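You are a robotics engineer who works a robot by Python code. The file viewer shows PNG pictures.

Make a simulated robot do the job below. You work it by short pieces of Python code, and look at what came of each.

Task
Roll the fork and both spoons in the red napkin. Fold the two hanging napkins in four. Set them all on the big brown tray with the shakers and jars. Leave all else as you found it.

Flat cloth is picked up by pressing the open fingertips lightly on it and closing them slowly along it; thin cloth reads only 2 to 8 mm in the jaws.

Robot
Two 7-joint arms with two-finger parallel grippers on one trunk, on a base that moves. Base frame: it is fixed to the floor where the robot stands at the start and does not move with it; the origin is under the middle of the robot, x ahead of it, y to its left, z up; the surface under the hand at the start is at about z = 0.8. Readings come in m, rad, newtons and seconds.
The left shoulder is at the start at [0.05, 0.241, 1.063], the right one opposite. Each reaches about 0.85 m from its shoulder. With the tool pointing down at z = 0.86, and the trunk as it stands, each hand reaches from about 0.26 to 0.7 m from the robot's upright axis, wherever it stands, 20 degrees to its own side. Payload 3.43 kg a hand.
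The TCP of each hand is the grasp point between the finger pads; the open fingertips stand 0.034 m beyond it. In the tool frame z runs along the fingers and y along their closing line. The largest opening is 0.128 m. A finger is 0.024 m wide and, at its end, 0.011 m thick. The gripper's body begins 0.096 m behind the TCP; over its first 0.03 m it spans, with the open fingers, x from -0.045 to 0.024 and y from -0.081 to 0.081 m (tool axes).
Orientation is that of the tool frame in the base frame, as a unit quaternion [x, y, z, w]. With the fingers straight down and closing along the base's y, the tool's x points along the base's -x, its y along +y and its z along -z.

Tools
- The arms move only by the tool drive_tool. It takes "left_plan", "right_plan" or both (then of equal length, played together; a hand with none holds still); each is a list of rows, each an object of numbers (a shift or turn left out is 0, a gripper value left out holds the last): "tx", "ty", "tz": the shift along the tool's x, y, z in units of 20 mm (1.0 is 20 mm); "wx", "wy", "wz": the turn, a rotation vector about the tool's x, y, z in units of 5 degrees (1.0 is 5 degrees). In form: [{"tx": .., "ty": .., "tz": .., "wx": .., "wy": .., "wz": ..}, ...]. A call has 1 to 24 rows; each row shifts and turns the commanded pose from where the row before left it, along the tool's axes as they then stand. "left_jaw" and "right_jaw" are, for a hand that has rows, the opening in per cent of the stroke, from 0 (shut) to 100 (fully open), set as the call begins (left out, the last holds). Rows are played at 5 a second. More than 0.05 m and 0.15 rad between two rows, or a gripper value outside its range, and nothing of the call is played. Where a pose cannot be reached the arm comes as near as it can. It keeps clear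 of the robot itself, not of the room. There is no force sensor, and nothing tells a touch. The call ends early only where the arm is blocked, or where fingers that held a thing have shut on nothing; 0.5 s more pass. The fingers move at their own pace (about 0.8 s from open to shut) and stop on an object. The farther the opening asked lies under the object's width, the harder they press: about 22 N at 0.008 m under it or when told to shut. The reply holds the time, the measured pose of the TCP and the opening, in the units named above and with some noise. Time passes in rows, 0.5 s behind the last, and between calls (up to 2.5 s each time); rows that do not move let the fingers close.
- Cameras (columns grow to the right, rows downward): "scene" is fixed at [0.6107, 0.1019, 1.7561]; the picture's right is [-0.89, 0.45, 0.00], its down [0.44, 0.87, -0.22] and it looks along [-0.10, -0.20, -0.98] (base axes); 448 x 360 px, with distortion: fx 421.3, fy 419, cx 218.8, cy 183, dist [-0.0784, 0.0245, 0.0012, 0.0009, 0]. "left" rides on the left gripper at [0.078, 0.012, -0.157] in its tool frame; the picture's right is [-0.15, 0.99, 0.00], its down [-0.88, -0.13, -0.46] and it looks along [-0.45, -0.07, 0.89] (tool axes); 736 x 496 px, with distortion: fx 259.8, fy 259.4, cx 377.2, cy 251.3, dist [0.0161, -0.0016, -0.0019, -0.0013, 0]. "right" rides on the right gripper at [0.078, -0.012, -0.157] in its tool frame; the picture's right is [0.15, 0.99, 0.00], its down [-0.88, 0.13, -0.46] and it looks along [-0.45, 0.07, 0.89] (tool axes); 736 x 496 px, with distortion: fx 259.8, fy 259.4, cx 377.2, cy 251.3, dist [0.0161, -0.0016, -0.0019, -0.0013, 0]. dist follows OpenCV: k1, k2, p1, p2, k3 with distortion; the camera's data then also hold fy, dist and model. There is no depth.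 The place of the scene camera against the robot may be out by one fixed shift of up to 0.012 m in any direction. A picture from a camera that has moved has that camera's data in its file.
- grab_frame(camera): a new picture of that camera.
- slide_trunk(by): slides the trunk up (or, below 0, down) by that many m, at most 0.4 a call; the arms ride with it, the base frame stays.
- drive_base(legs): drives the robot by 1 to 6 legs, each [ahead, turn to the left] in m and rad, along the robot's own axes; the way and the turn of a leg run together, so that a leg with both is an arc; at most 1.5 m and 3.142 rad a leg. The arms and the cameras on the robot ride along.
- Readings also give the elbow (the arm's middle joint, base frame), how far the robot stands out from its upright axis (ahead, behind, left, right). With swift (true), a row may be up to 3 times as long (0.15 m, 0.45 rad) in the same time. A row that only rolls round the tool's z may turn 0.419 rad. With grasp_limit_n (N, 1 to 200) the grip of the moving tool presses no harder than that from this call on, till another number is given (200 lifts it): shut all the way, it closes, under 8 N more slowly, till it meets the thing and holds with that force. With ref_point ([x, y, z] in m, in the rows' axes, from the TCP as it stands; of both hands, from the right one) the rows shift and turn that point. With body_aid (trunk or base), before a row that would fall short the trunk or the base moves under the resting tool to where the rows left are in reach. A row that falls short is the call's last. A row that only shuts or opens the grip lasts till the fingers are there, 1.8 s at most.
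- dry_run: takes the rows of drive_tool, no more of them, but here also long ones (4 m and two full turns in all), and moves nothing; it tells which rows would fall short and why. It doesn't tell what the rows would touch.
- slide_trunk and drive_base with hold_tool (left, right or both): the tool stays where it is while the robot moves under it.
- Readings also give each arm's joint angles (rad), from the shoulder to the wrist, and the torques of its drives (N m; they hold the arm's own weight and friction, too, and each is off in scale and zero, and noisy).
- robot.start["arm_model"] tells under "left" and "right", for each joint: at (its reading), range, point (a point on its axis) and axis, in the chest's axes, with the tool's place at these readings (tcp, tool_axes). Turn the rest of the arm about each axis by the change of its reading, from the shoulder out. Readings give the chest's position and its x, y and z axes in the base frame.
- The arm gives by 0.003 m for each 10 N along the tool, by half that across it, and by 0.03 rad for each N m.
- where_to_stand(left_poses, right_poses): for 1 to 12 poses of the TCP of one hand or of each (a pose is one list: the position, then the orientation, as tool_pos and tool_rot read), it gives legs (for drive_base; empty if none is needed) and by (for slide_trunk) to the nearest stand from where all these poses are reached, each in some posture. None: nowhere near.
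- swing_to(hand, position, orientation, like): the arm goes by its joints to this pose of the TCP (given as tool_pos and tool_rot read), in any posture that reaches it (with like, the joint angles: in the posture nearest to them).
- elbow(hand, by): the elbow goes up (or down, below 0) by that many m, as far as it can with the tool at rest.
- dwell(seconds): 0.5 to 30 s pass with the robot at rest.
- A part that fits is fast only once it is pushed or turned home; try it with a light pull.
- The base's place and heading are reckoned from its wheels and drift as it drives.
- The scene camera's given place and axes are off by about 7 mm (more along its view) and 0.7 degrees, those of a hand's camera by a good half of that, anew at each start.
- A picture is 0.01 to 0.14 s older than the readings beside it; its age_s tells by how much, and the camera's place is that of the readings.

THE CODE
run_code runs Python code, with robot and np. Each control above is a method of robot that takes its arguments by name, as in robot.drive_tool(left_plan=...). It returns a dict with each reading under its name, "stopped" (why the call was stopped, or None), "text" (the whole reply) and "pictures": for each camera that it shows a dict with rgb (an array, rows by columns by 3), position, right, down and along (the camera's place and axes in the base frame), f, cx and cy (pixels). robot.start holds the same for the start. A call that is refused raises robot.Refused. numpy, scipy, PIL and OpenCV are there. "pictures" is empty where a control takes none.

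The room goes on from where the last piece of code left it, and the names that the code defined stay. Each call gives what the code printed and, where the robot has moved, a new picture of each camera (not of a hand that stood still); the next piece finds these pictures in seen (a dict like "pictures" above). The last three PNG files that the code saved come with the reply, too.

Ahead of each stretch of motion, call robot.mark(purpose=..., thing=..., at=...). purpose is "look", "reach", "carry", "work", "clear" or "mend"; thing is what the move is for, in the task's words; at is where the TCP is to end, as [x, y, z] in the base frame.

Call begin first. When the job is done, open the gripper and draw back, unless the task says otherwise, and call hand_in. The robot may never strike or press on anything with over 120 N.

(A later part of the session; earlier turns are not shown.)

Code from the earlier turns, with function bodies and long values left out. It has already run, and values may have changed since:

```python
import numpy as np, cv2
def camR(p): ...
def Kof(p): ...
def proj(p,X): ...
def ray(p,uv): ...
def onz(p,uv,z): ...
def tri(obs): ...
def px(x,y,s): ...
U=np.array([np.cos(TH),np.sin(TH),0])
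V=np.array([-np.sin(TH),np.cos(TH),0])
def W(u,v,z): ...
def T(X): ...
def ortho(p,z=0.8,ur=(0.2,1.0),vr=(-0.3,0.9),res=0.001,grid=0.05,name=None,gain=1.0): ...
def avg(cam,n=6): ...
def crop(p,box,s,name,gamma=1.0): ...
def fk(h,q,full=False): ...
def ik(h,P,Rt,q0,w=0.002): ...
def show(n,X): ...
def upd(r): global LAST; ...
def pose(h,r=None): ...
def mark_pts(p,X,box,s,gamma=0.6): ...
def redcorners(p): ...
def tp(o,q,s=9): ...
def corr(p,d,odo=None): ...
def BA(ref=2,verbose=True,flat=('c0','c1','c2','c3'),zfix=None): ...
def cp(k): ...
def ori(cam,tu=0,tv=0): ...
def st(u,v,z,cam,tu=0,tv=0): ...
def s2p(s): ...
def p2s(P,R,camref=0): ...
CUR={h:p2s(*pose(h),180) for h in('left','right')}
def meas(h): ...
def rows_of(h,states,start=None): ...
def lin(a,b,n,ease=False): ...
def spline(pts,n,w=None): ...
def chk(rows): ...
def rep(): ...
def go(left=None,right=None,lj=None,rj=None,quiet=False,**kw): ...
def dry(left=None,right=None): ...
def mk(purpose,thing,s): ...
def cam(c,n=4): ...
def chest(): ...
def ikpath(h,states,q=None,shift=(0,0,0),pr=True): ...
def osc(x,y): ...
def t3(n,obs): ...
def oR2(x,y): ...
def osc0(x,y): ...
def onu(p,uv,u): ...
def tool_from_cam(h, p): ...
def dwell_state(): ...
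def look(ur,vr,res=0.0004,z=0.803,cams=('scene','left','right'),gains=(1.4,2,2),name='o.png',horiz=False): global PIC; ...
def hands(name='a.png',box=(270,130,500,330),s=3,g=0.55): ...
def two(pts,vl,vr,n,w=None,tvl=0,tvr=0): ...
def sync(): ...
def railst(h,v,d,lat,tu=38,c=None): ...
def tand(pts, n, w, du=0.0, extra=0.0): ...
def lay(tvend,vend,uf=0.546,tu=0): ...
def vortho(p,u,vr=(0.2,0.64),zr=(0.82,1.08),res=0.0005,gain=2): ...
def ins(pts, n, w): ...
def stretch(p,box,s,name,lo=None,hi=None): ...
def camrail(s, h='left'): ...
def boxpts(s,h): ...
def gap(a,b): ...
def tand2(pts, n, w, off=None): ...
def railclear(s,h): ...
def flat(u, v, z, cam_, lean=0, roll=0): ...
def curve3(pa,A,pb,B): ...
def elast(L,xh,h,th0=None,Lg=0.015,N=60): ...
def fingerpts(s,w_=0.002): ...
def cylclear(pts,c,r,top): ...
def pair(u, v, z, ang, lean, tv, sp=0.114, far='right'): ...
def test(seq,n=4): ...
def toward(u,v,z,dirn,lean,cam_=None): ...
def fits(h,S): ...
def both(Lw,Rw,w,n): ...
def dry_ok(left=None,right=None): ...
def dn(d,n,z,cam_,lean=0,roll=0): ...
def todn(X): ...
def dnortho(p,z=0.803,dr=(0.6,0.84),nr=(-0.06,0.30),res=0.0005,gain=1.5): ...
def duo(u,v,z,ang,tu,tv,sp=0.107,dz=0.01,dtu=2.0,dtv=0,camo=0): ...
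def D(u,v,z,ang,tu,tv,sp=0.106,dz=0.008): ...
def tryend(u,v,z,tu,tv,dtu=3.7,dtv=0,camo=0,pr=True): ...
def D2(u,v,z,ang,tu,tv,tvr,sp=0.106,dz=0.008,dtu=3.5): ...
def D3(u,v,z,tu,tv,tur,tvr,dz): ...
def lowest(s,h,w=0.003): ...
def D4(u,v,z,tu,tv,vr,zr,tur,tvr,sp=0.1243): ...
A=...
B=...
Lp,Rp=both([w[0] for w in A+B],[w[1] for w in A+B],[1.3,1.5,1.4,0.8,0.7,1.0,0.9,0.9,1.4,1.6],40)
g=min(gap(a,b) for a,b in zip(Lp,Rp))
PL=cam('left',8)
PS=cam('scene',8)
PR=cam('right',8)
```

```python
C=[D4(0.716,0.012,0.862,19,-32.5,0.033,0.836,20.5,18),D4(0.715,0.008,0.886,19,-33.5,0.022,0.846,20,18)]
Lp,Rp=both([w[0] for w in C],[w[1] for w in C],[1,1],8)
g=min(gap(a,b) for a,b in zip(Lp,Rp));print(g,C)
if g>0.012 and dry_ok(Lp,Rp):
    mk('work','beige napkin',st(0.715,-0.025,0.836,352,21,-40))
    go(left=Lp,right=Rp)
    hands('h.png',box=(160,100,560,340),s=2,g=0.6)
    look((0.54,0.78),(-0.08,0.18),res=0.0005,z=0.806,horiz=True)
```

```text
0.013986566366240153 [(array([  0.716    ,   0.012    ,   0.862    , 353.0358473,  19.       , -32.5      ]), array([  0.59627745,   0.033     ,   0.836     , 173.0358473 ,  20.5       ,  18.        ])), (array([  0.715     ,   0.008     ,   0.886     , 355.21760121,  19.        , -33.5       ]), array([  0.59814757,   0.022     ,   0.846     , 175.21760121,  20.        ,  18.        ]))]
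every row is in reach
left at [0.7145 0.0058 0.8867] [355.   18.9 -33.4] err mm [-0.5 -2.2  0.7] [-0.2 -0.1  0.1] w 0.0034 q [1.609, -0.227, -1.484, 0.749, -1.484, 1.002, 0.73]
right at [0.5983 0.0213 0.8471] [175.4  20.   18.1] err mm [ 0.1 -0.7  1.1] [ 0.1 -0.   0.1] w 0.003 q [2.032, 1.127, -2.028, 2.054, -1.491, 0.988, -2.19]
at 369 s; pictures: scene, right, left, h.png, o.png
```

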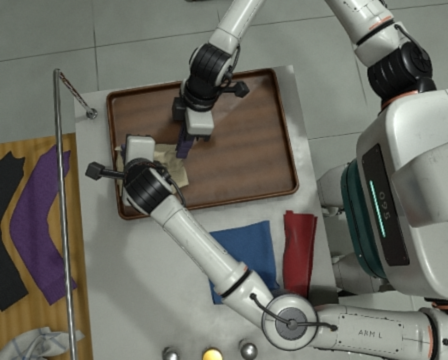

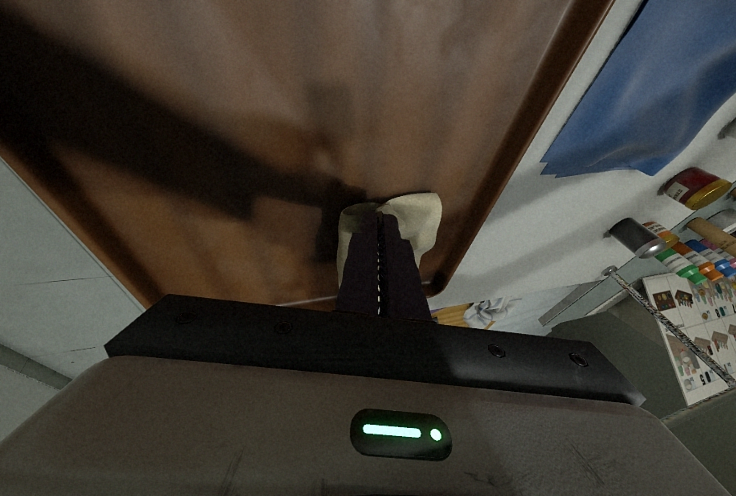

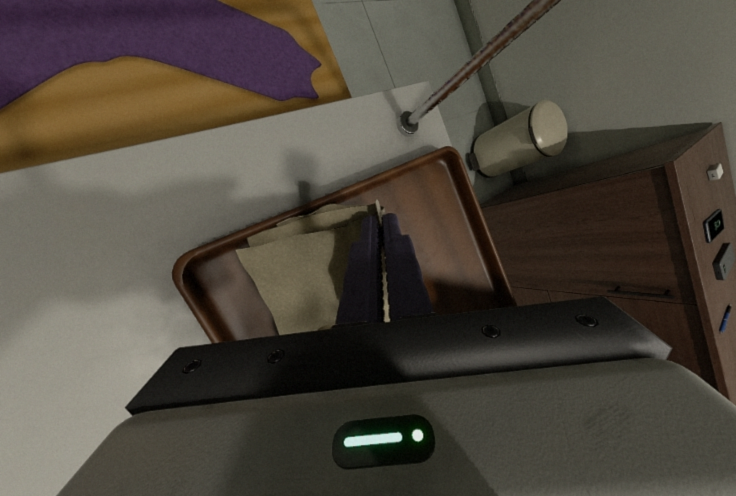

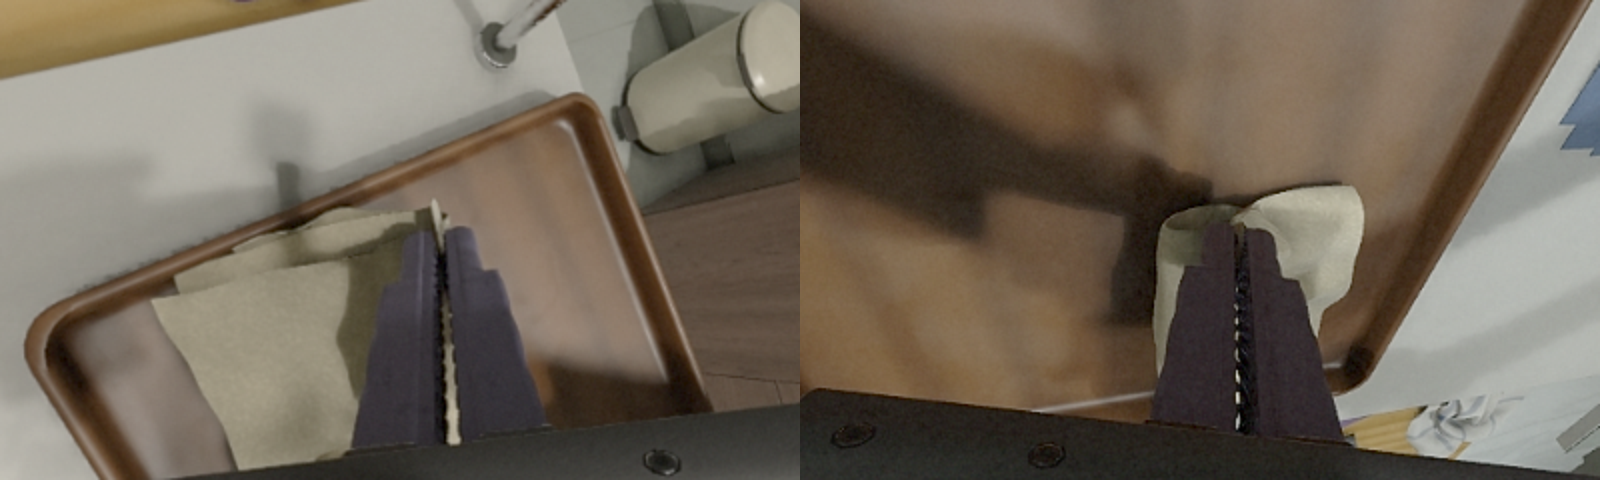

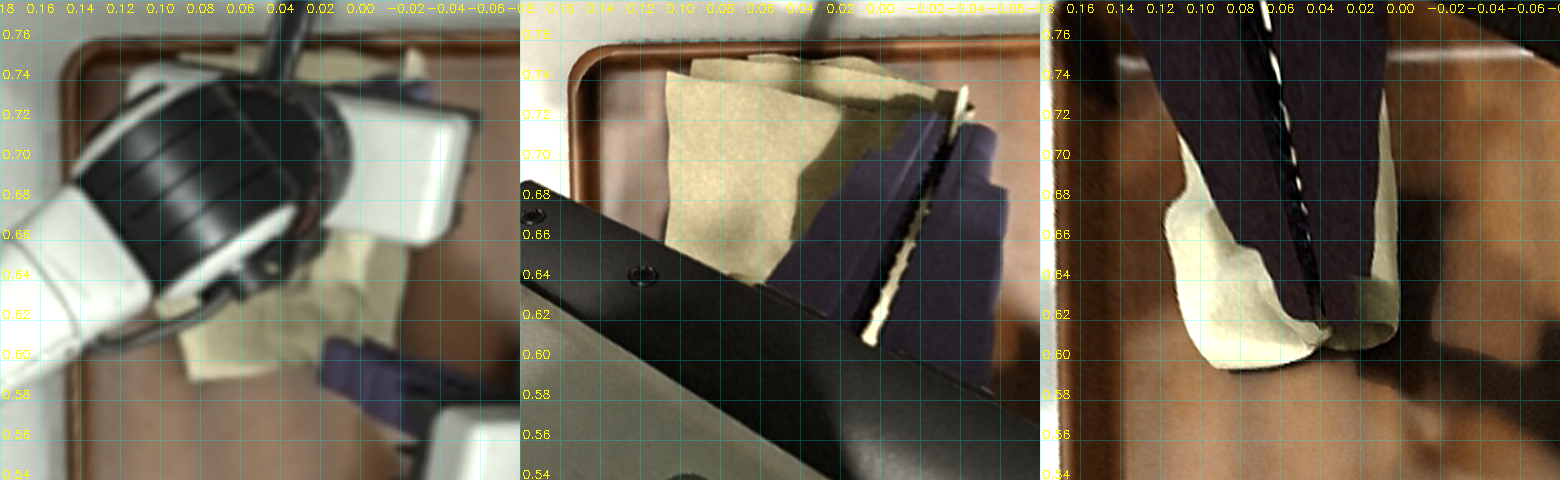

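```python
C=[D4(0.715,-0.006,0.868,19.5,-36.5,0.013,0.836,20.5,19,0.124),D4(0.714,-0.022,0.838,20,-40,0.004,0.826,21.5,21,0.122)]
Lp,Rp=both([w[0] for w in C],[w[1] for w in C],[1,1.2],8)
E=[st(0.714,-0.026,0.862,354,20,-40),st(0.712,-0.022,0.895,356,19,-38),st(0.70,0.04,0.935,360,15,-27),st(0.675,0.13,0.945,360,11,-14)]
Ep=spline([Lp[-1]]+E,14,[1,1,1.3,1.6])
g=min(gap(a,b) for a,b in zip(Lp,Rp));print(g,np.round([gap(a,Rp[-1]) for a in Ep],3),min(railclear(s,'left') for s in Lp+Ep),C)
print(dry_ok(Lp+Ep,Rp+[Rp[-1]]*len(Ep)))
```

```text
0.0083817031376058 [0.01  0.018 0.023 0.025 0.031 0.039 0.043 0.049 0.057 0.063 0.069 0.077 0.085 0.094] 0.03929298442359273 [(array([  0.715     ,  -0.006     ,   0.868     , 353.61213477,  19.5       , -36.5       ]), array([  0.59671644,   0.013     ,   0.836     , 173.61213477,  20.5       ,  19.        ])), (array([  0.714     ,  -0.022     ,   0.838     , 351.34390272,  20.        , -40.        ]), array([  0.59540826,   0.004     ,   0.826     , 171.34390272,  21.5       ,  21.        ]))]
every row is in reach
True
at 369 s; pictures: scene
```

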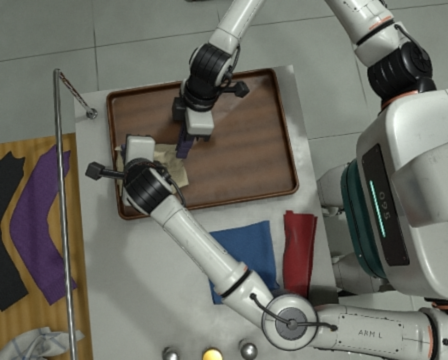

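```python
C=[D4(0.715,-0.006,0.868,19.5,-36.5,0.013,0.836,22,21,0.124),D4(0.714,-0.022,0.838,20,-40,0.002,0.826,24,26,0.123)]
Lp,Rp=both([w[0] for w in C],[w[1] for w in C],[1,1.2],8)
Ep=spline([Lp[-1]]+E,14,[1,1,1.3,1.6])
g=min(gap(a,b) for a,b in zip(Lp,Rp));print(g)
if g>0.012 and dry_ok(Lp+Ep,Rp+[Rp[-1]]*len(Ep)):
    go(left=Lp,right=Rp,quiet=True)
    mk('clear','beige napkin',E[-1])
    go(left=[Lp[-1]],lj=22,quiet=True)
    go(left=Ep)
    hands('h.png',box=(160,100,560,340),s=2,g=0.6)
    look((0.54,0.78),(-0.10,0.16),res=0.0005,z=0.806,horiz=True)
```

```text
0.019931388816255877
every row is in reach
left at [0.6748 0.1289 0.9466] [359.9  11.  -14.1] err mm [-0.2 -1.1  1.6] [-0.1 -0.  -0.1] w 0.0223 q [1.848, -0.075, -1.543, 0.925, -1.375, 1.431, 0.97]
right at [0.5938 0.0012 0.8266] [172.   24.   25.9] err mm [-0.2 -0.8  0.6] [-0.1 -0.  -0.1] w 0.003 q [1.943, 1.309, -2.042, 2.07, -1.456, 0.827, -2.375]
at 375 s; pictures: scene, right, left, h.png, o.png
```

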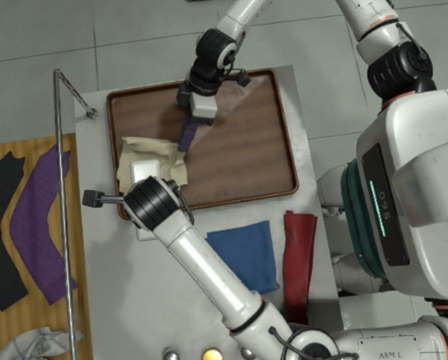

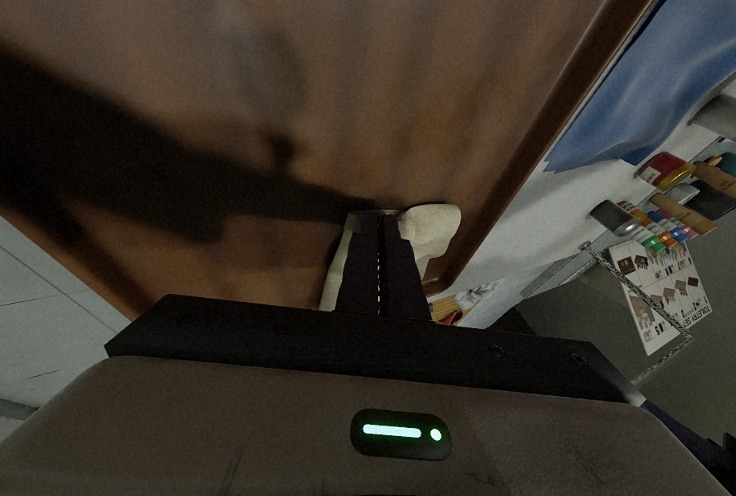

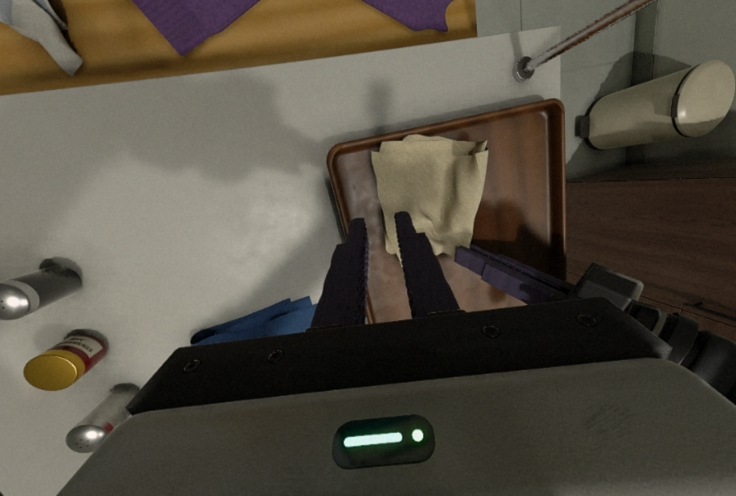

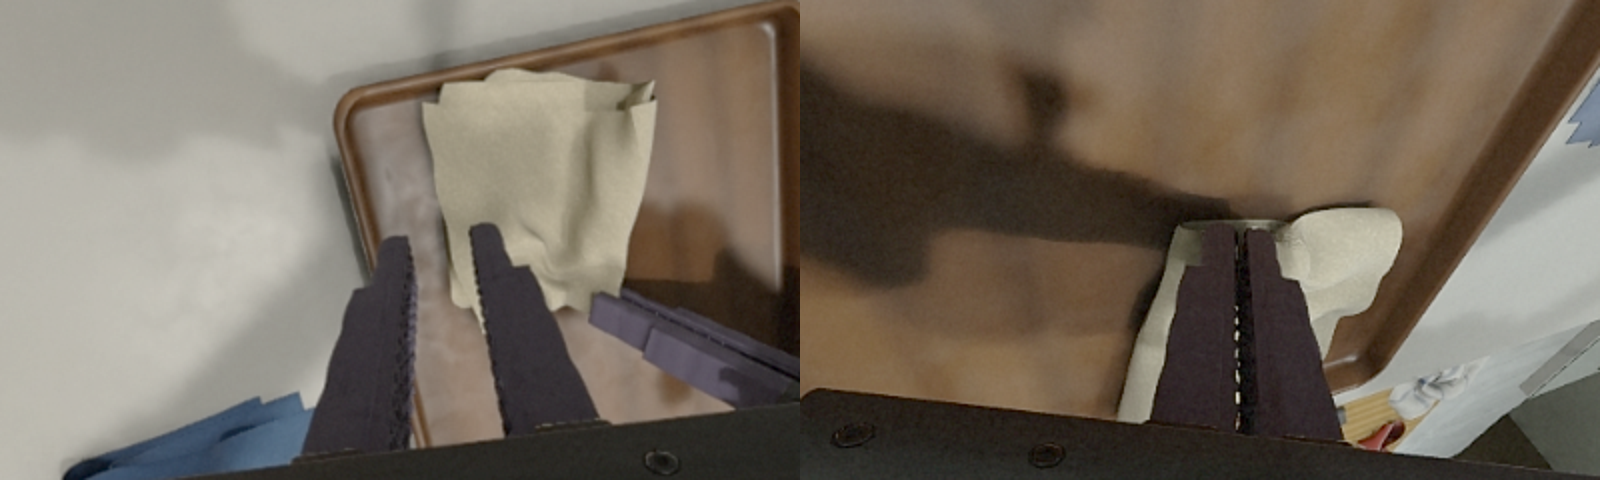

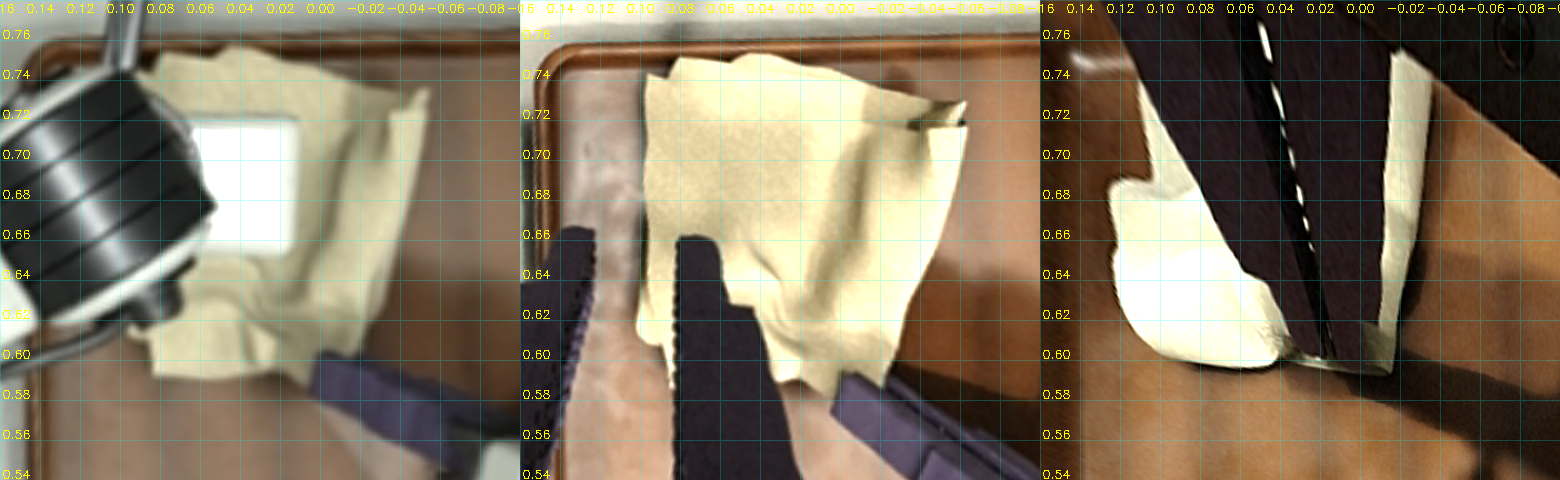

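```python
PL=cam('left',8);PS=cam('scene',8);PR=cam('right',8)
crop(PL,(350,120,510,280),7,'a.png',0.9);crop(PR,(310,180,490,320),6,'b.png',0.7);crop(PS,(110,120,210,205),11,'c.png',1.1)
```

```text
at 375 s; pictures: a.png, b.png, c.png
```

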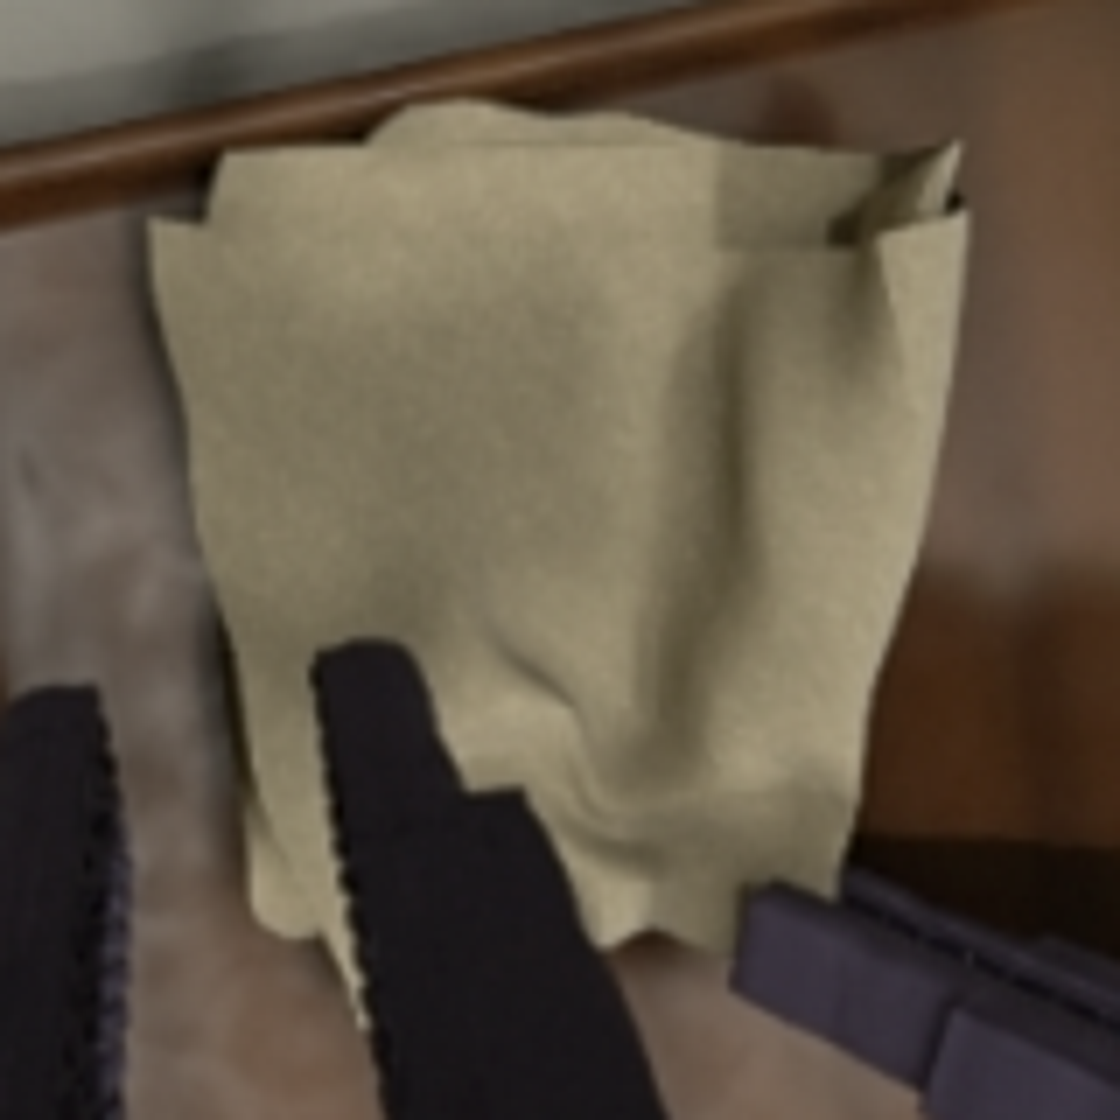

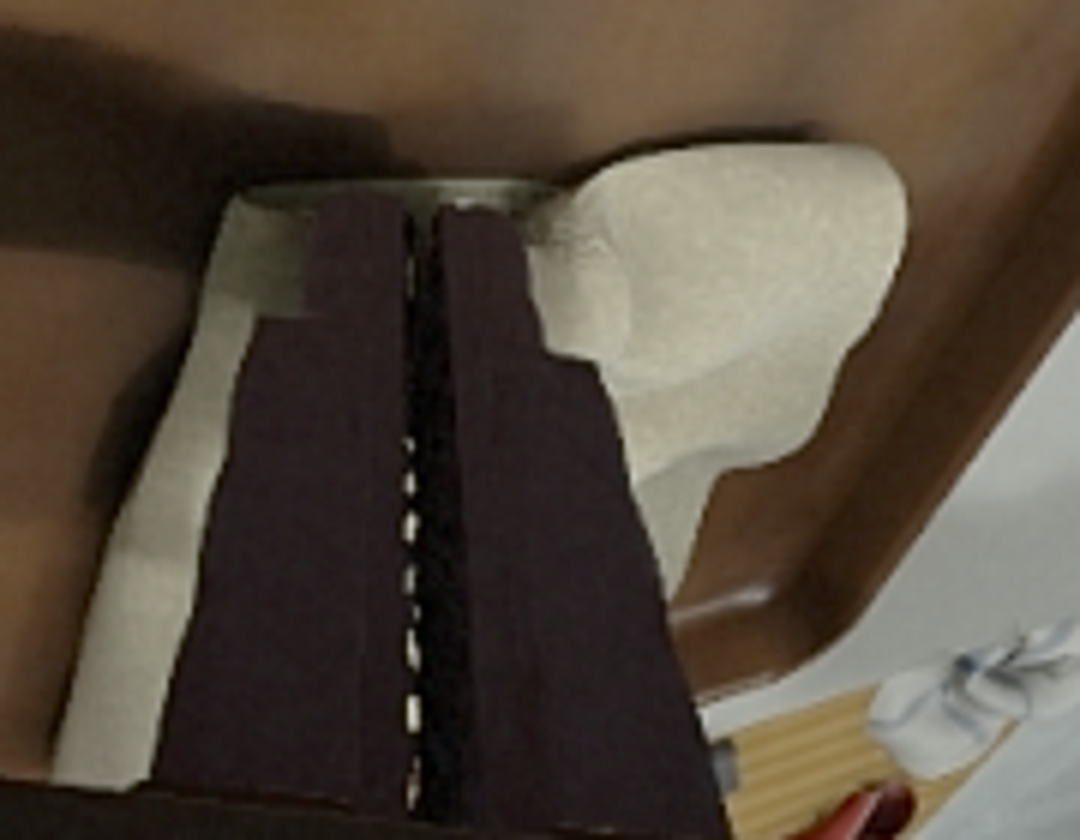

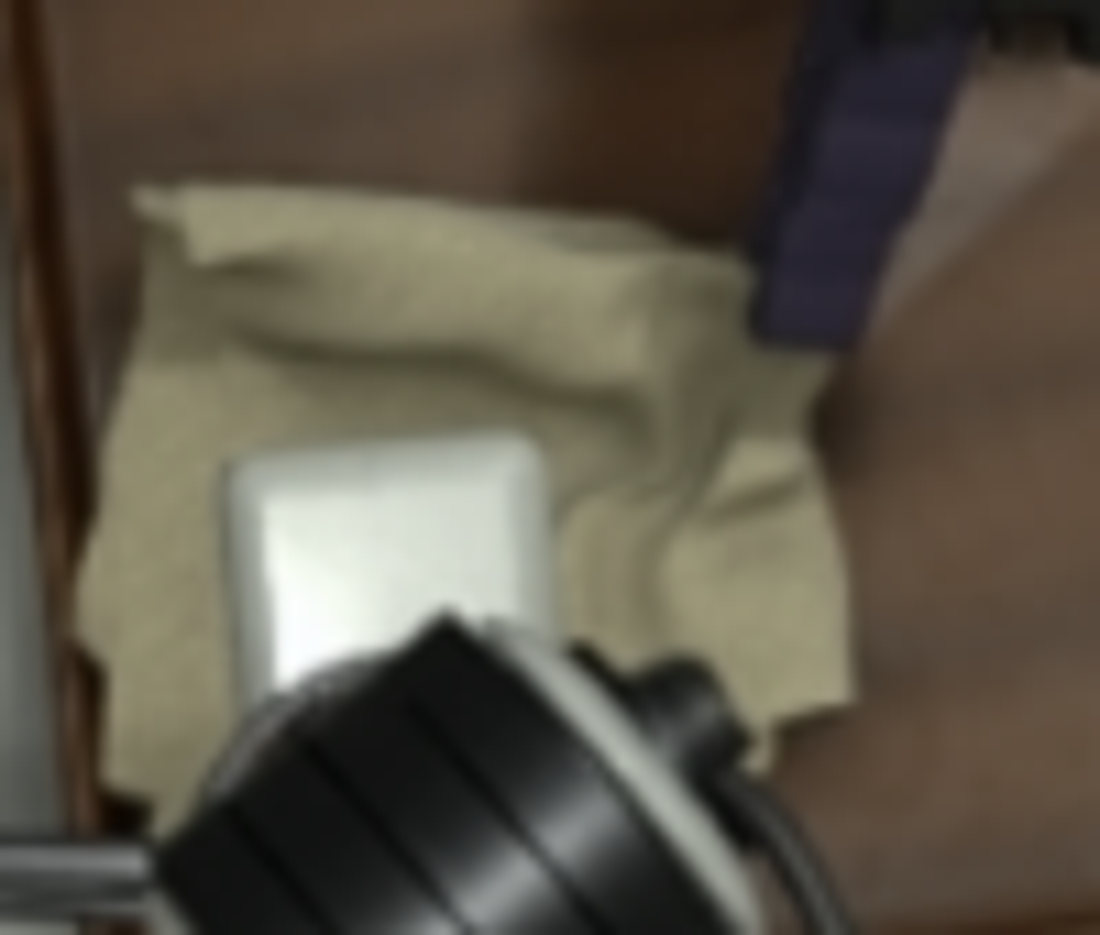

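```python
R1=st(0.589,-0.024,0.825,176,20,34)
Rp=lin(CUR['right'],R1,6)
print(min(p[2] for p in fingerpts(R1,0.014)))
if dry_ok(None,Rp):
    mk('work','beige napkin',R1)
    go(right=Rp)
    PL=cam('left',8);PS=cam('scene',8);PR=cam('right',8)
    crop(PL,(350,120,510,280),6,'a.png',0.9);crop(PR,(310,180,510,320),5,'b.png',0.7);crop(PS,(110,120,210,205),10,'c.png',1.1)
```

```text
0.8114807589075651
every row is in reach
left at [0.6751 0.1288 0.9463] [359.9  11.  -14.1] err mm [ 0.1 -1.2  1.3] [-0.1 -0.  -0.1] w 0.0223 q [1.848, -0.077, -1.541, 0.922, -1.375, 1.431, 0.969]
right at [ 0.589  -0.0247  0.8259] [175.8  20.3  34. ] err mm [-0.  -0.7  0.9] [-0.2  0.3 -0. ] w 0.003 q [1.873, 1.381, -1.998, 1.916, -1.122, 0.874, -2.813]
at 377 s; pictures: scene, right, a.png, b.png, c.png
```

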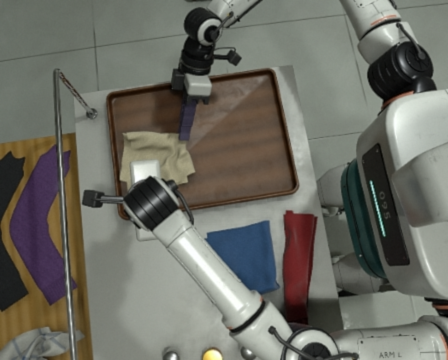

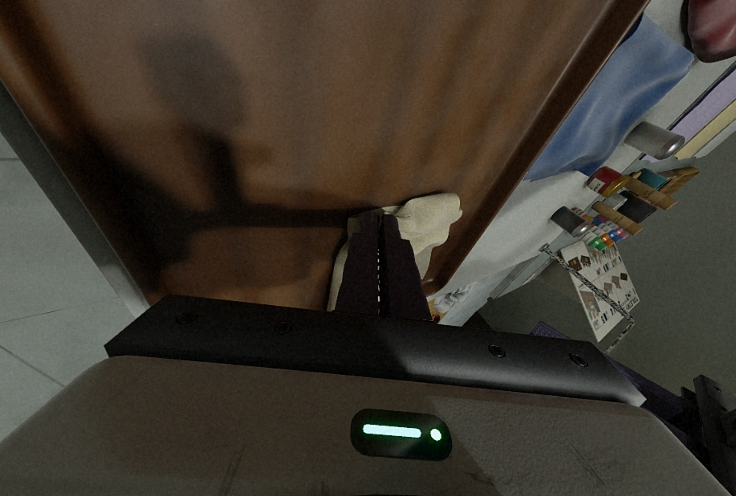

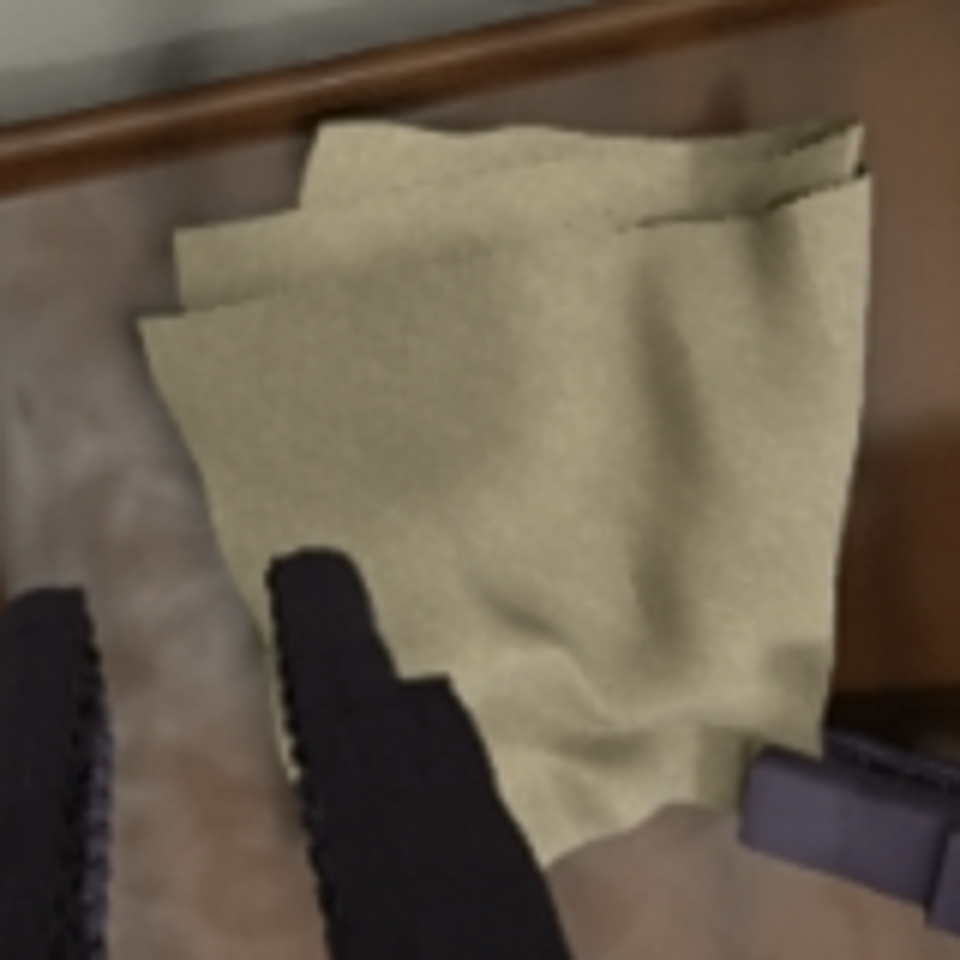

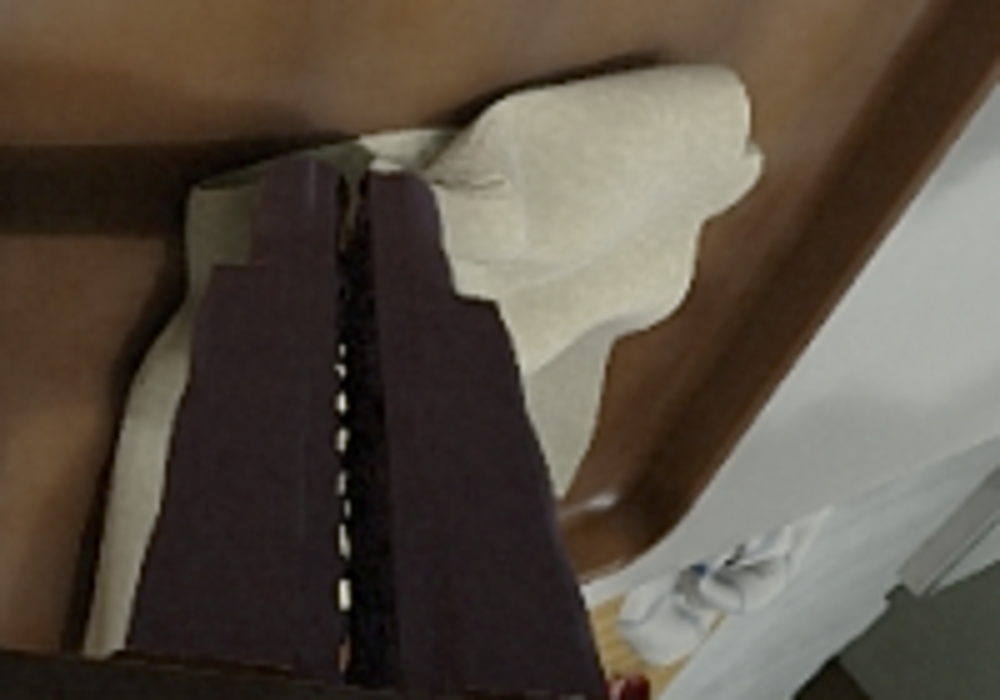

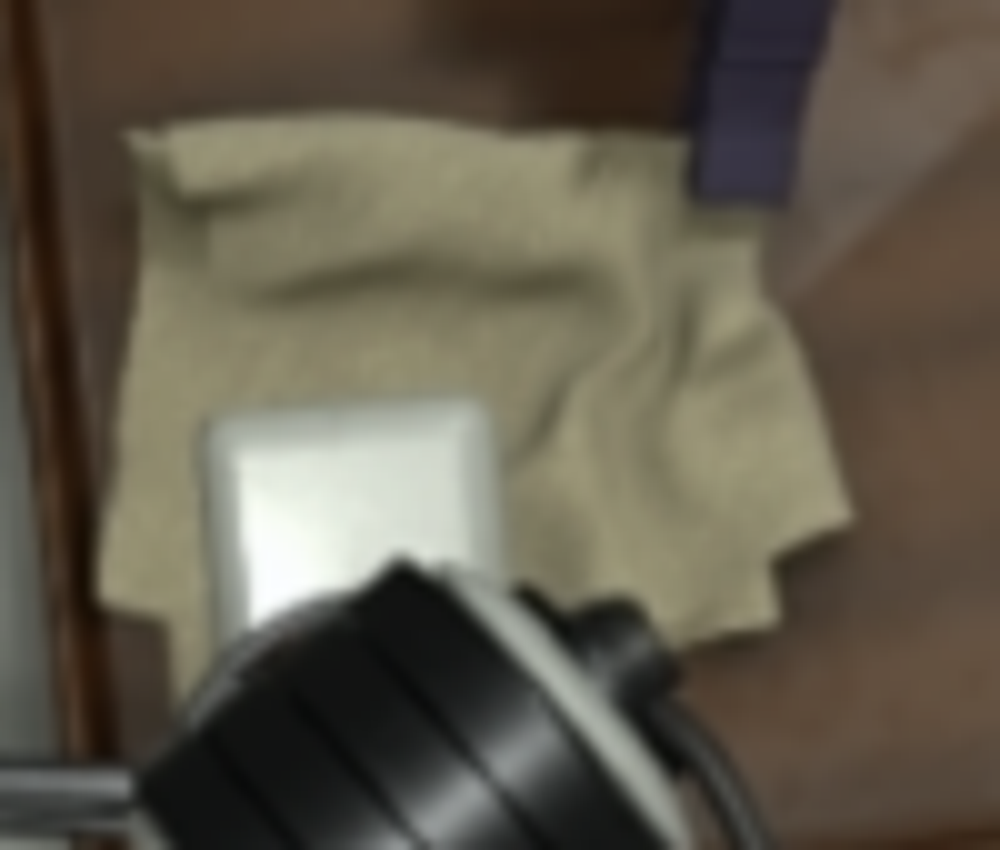

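```python
R0=CUR['right'].copy()
P,Rm=s2p(R0);ax=T(Rm[:,2]) if False else np.array([Rm[:,2]@U,Rm[:,2]@V,Rm[2,2]])
Ra=R0.copy();Ra[:3]-=ax*0.038
Rb=st(0.63,-0.05,0.875,180,13,20);Rc=st(0.695,-0.045,0.865,180,6,2)
Rp=spline([R0,Ra,Rb,Rc],13,[1.2,1,1.3])
print(ax,min(gap(CUR['left'],s) for s in Rp),min(railclear(s,'right') for s in Rp))
if dry_ok(None,Rp):
    mk('clear','beige napkin',Ra)
    go(right=[R0],rj=15,quiet=True)
    go(right=Rp[:6],quiet=True)
    mk('mend','beige napkin',st(0.705,-0.04,0.813,180,6,0))
    go(right=Rp[6:],rj=0)
    look((0.54,0.78),(-0.10,0.16),res=0.0005,z=0.808,horiz=True,gains=(1.2,1.5,2))
    crop(PIC['left'],(350,120,510,280),6,'a.png',0.9);crop(PIC['right'],(300,100,560,330),4,'b.png',0.7)
```

```text
[ 0.28354755  0.5591929  -0.77904049] 0.062344517509725354 0.07674219507540224
every row is in reach
left at [0.675  0.1285 0.9465] [359.9  11.  -14.1] err mm [ 0.  -1.5  1.5] [-0.1 -0.  -0.1] w 0.0223 q [1.848, -0.077, -1.541, 0.922, -1.375, 1.433, 0.969]
right at [ 0.6947 -0.0452  0.8651] [180.    5.9   2. ] err mm [-0.3 -0.2  0.1] [ 0.  -0.1  0. ] w 0.0 q [1.977, 0.698, -2.025, 1.306, -1.25, 1.375, -2.59]
at 382 s; pictures: scene, right, o.png, a.png, b.png
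```

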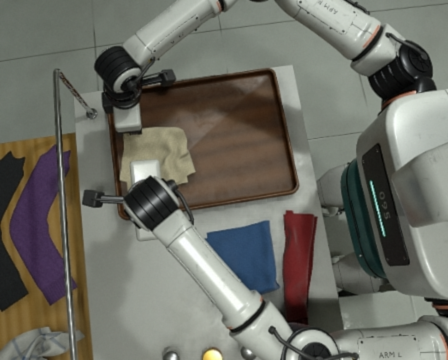

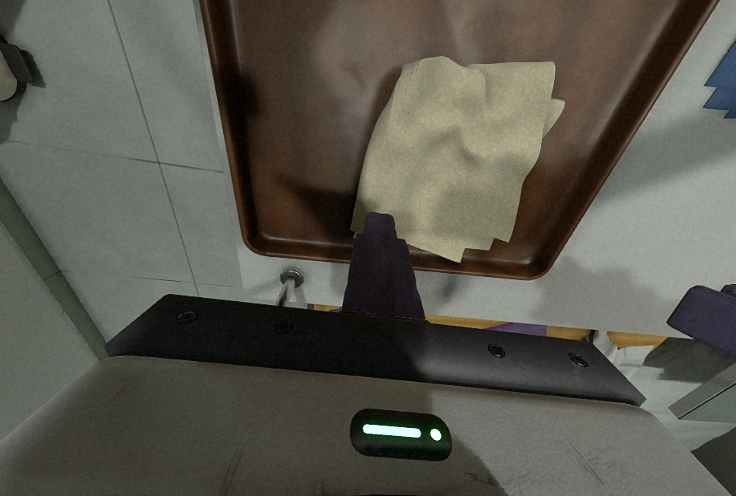

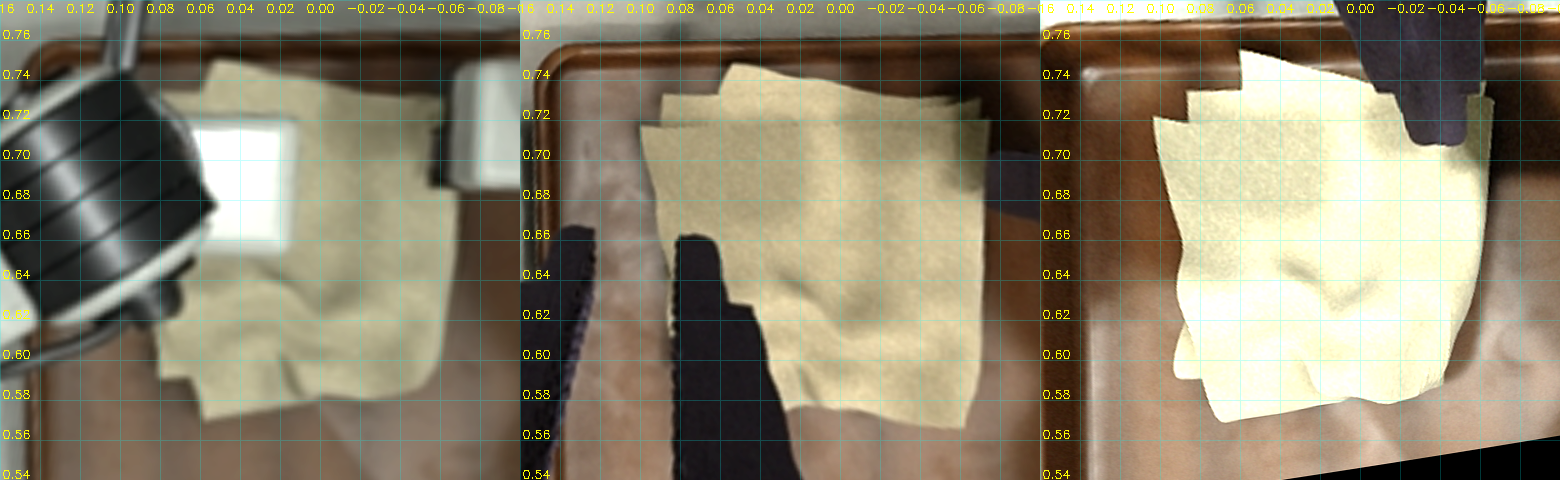

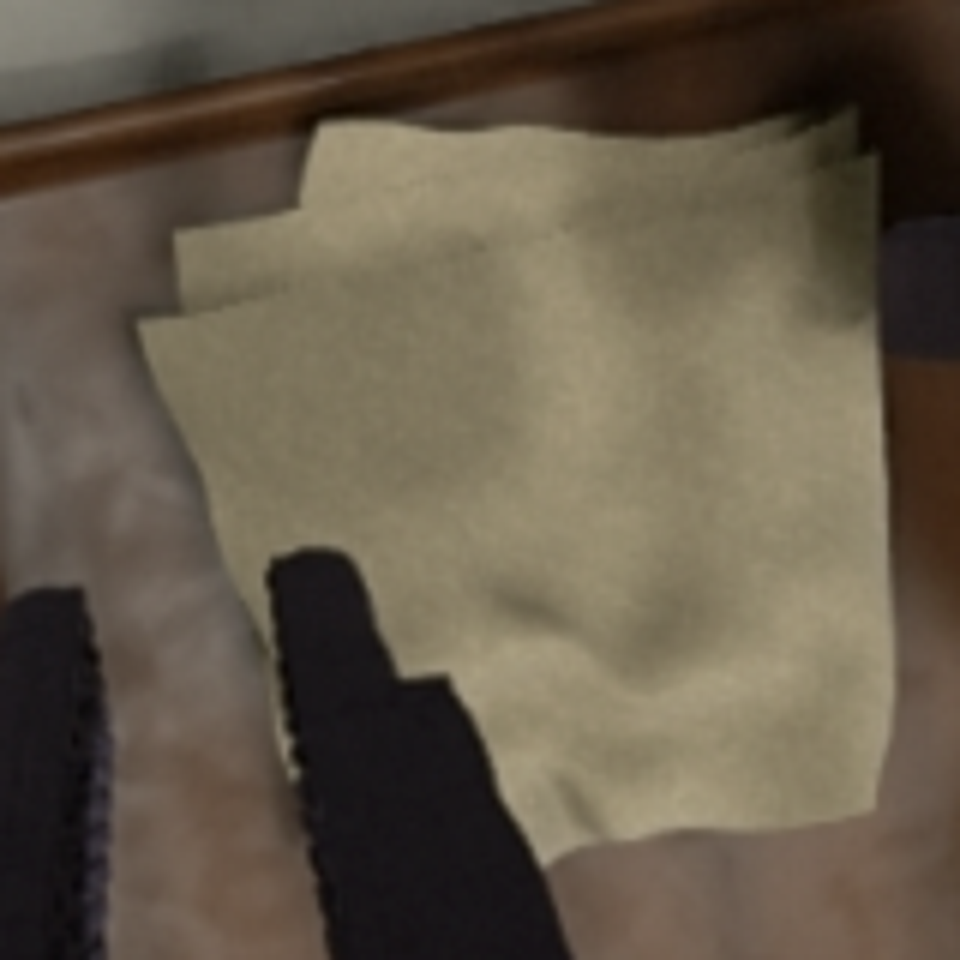

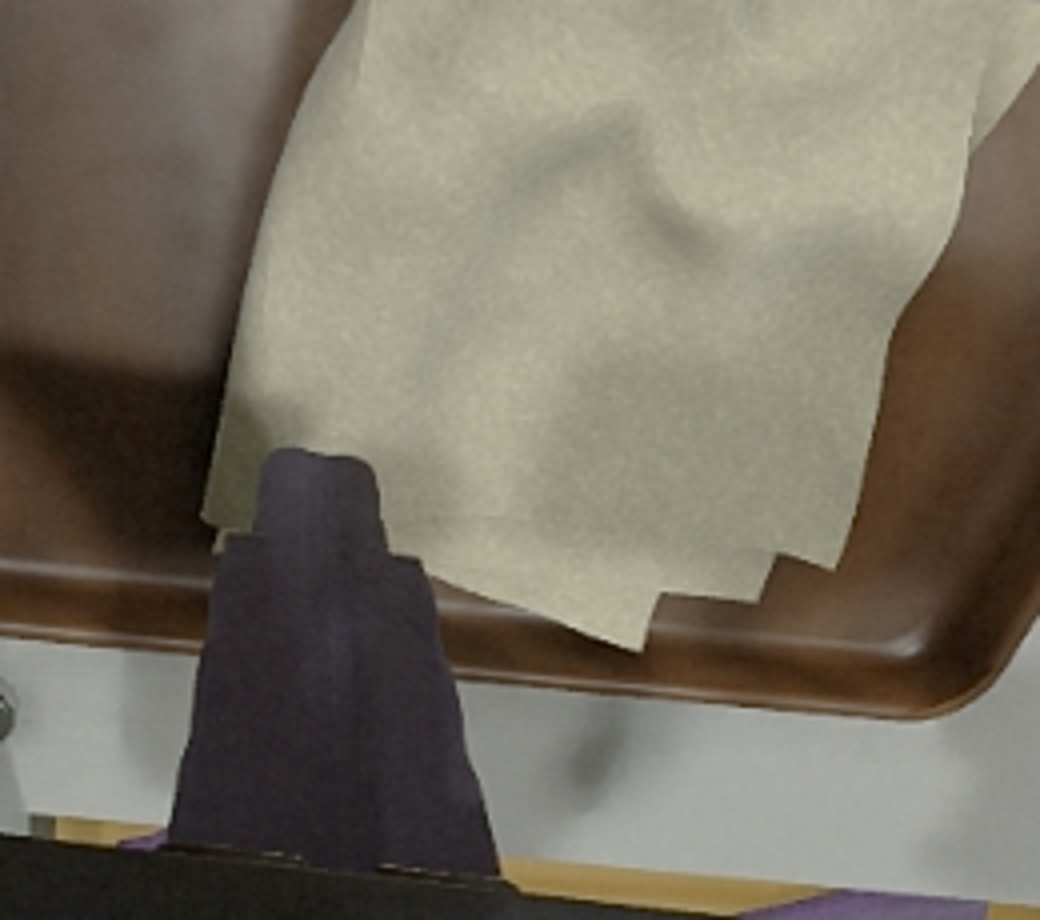

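```python
print([ (T(X).round(4),e) for X,e in [tri([(PIC['left'],(496.3,145.8)),(PIC['right'],(350.75,229.5))]),tri([(PIC['left'],(373,173.5)),(PIC['right'],(509,242.5))]),tri([(PIC['left'],(379,158.5)),(PIC['right'],(489.5,250))]),tri([(PIC['left'],(403.5,140.5)),(PIC['right'],(460.5,263))])]])
s1=st(0.701,-0.047,0.8135,180,4,0);s2=st(0.701,-0.068,0.8135,180,4,0)
Rp,_=spline([CUR['right'],st(0.701,-0.046,0.835,180,4,0),s1],8,[1,1.3]),None
if dry_ok(None,Rp+lin(s1,s2,5)):
    go(right=Rp)
    go(right=lin(s1,s2,5))
    look((0.54,0.78),(-0.12,0.14),res=0.0005,z=0.808,horiz=True,gains=(1.2,1.5,1.7))
```

```text
[(array([ 0.7202, -0.0648,  0.8241]), [0.0016, 0.0016]), (array([0.7175, 0.1002, 0.8152]), [0.0012, 0.0012]), (array([0.7334, 0.0877, 0.8083]), [0.0009, 0.0009]), (array([0.7476, 0.0562, 0.8188]), [0.0011, 0.0011])]
every row is in reach
left at [0.6752 0.1289 0.9463] [359.9  11.  -14.1] err mm [ 0.2 -1.1  1.3] [-0.1 -0.  -0.1] w 0.0223 q [1.848, -0.077, -1.543, 0.922, -1.375, 1.431, 0.969]
right at [ 0.701  -0.0472  0.8137] [180.1   3.9   0.2] err mm [-0.  -0.2  0.2] [ 0.1 -0.1  0.2] w 0.0 q [1.888, 0.644, -2.072, 1.243, -1.258, 1.312, -2.609]
left at [0.6751 0.1288 0.9463] [359.9  11.  -14.1] err mm [ 0.1 -1.2  1.3] [-0.1 -0.  -0.1] w 0.0223 q [1.848, -0.077, -1.541, 0.922, -1.375, 1.431, 0.969]
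right at [ 0.7006 -0.0687  0.8139] [180.1   3.9   0.3] err mm [-0.4 -0.7  0.4] [ 0.1 -0.1  0.3] w 0.0 q [1.887, 0.682, -2.07, 1.232, -1.265, 1.321, -2.655]
at 385 s; pictures: scene, right, o.png
```

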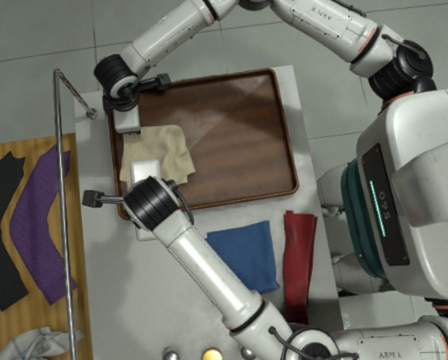

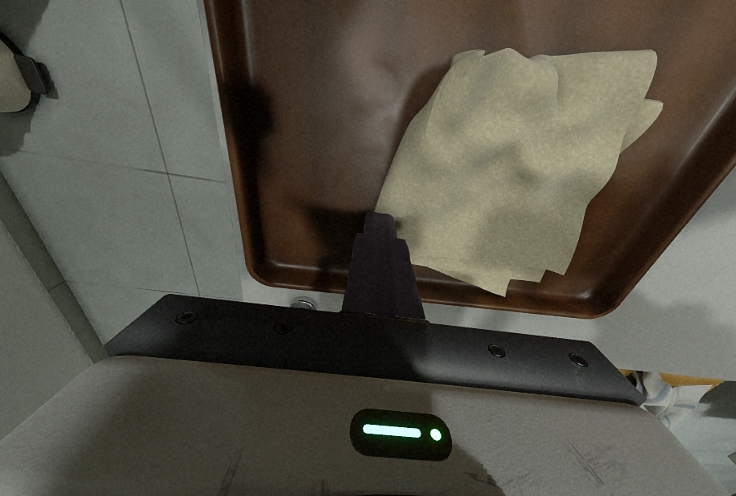

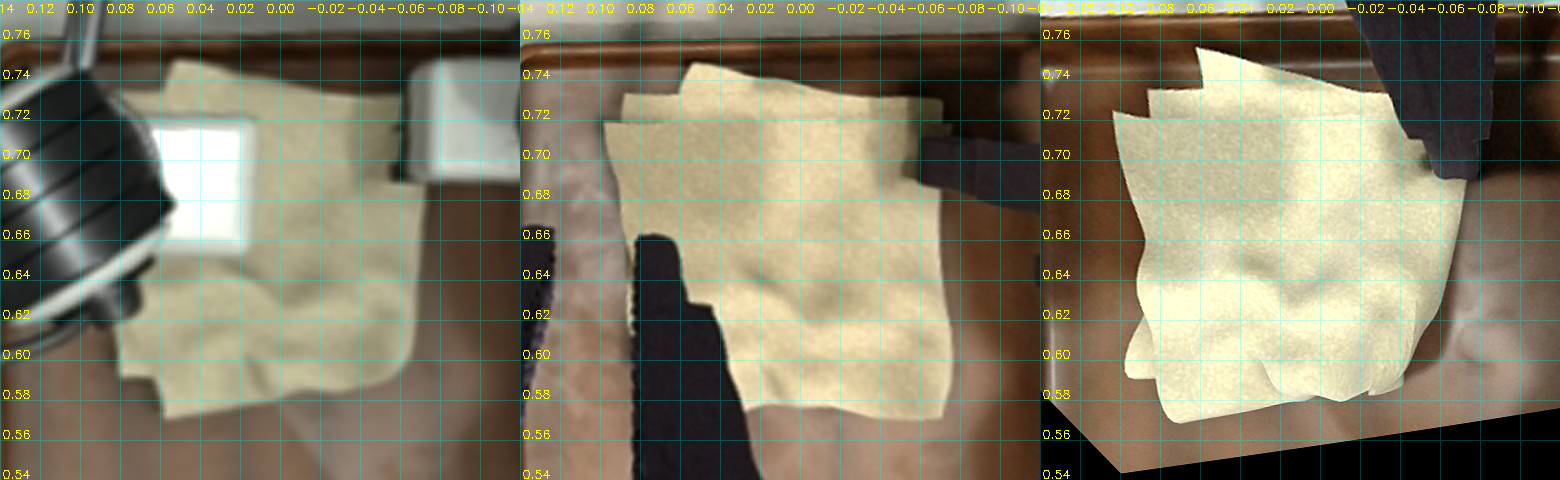

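```python
p1=st(0.694,-0.0165,0.8075,180,2,0)
Rp=spline([CUR['right'],st(0.70,-0.066,0.832,180,3,0),st(0.695,-0.03,0.838,180,2,0),st(0.694,-0.0165,0.824,180,2,0),p1],13,[1,1,0.8,1.3])
print(min(gap(CUR['left'],s) for s in Rp))
if dry_ok(None,Rp):
    mk('mend','beige napkin',p1)
    go(right=Rp[:3],quiet=True);go(right=Rp[3:],rj=36,grasp_limit_n=20)
    look((0.54,0.78),(-0.12,0.14),res=0.0005,z=0.808,horiz=True,gains=(1.2,1.5,1.7))
```

```text
0.031636973187653766
every row is in reach
left at [0.675  0.1289 0.9465] [359.9  11.  -14.1] err mm [ 0.  -1.1  1.5] [-0.1 -0.  -0.1] w 0.0223 q [1.848, -0.077, -1.541, 0.922, -1.375, 1.431, 0.969]
right at [ 0.694  -0.0172  0.8096] [180.1   2.1   0.2] err mm [ 0.  -0.7  2.1] [0.1 0.1 0.2] w 0.0361 q [1.878, 0.581, -2.07, 1.237, -1.232, 1.326, -2.559]
at 388 s; pictures: scene, right, o.png
```

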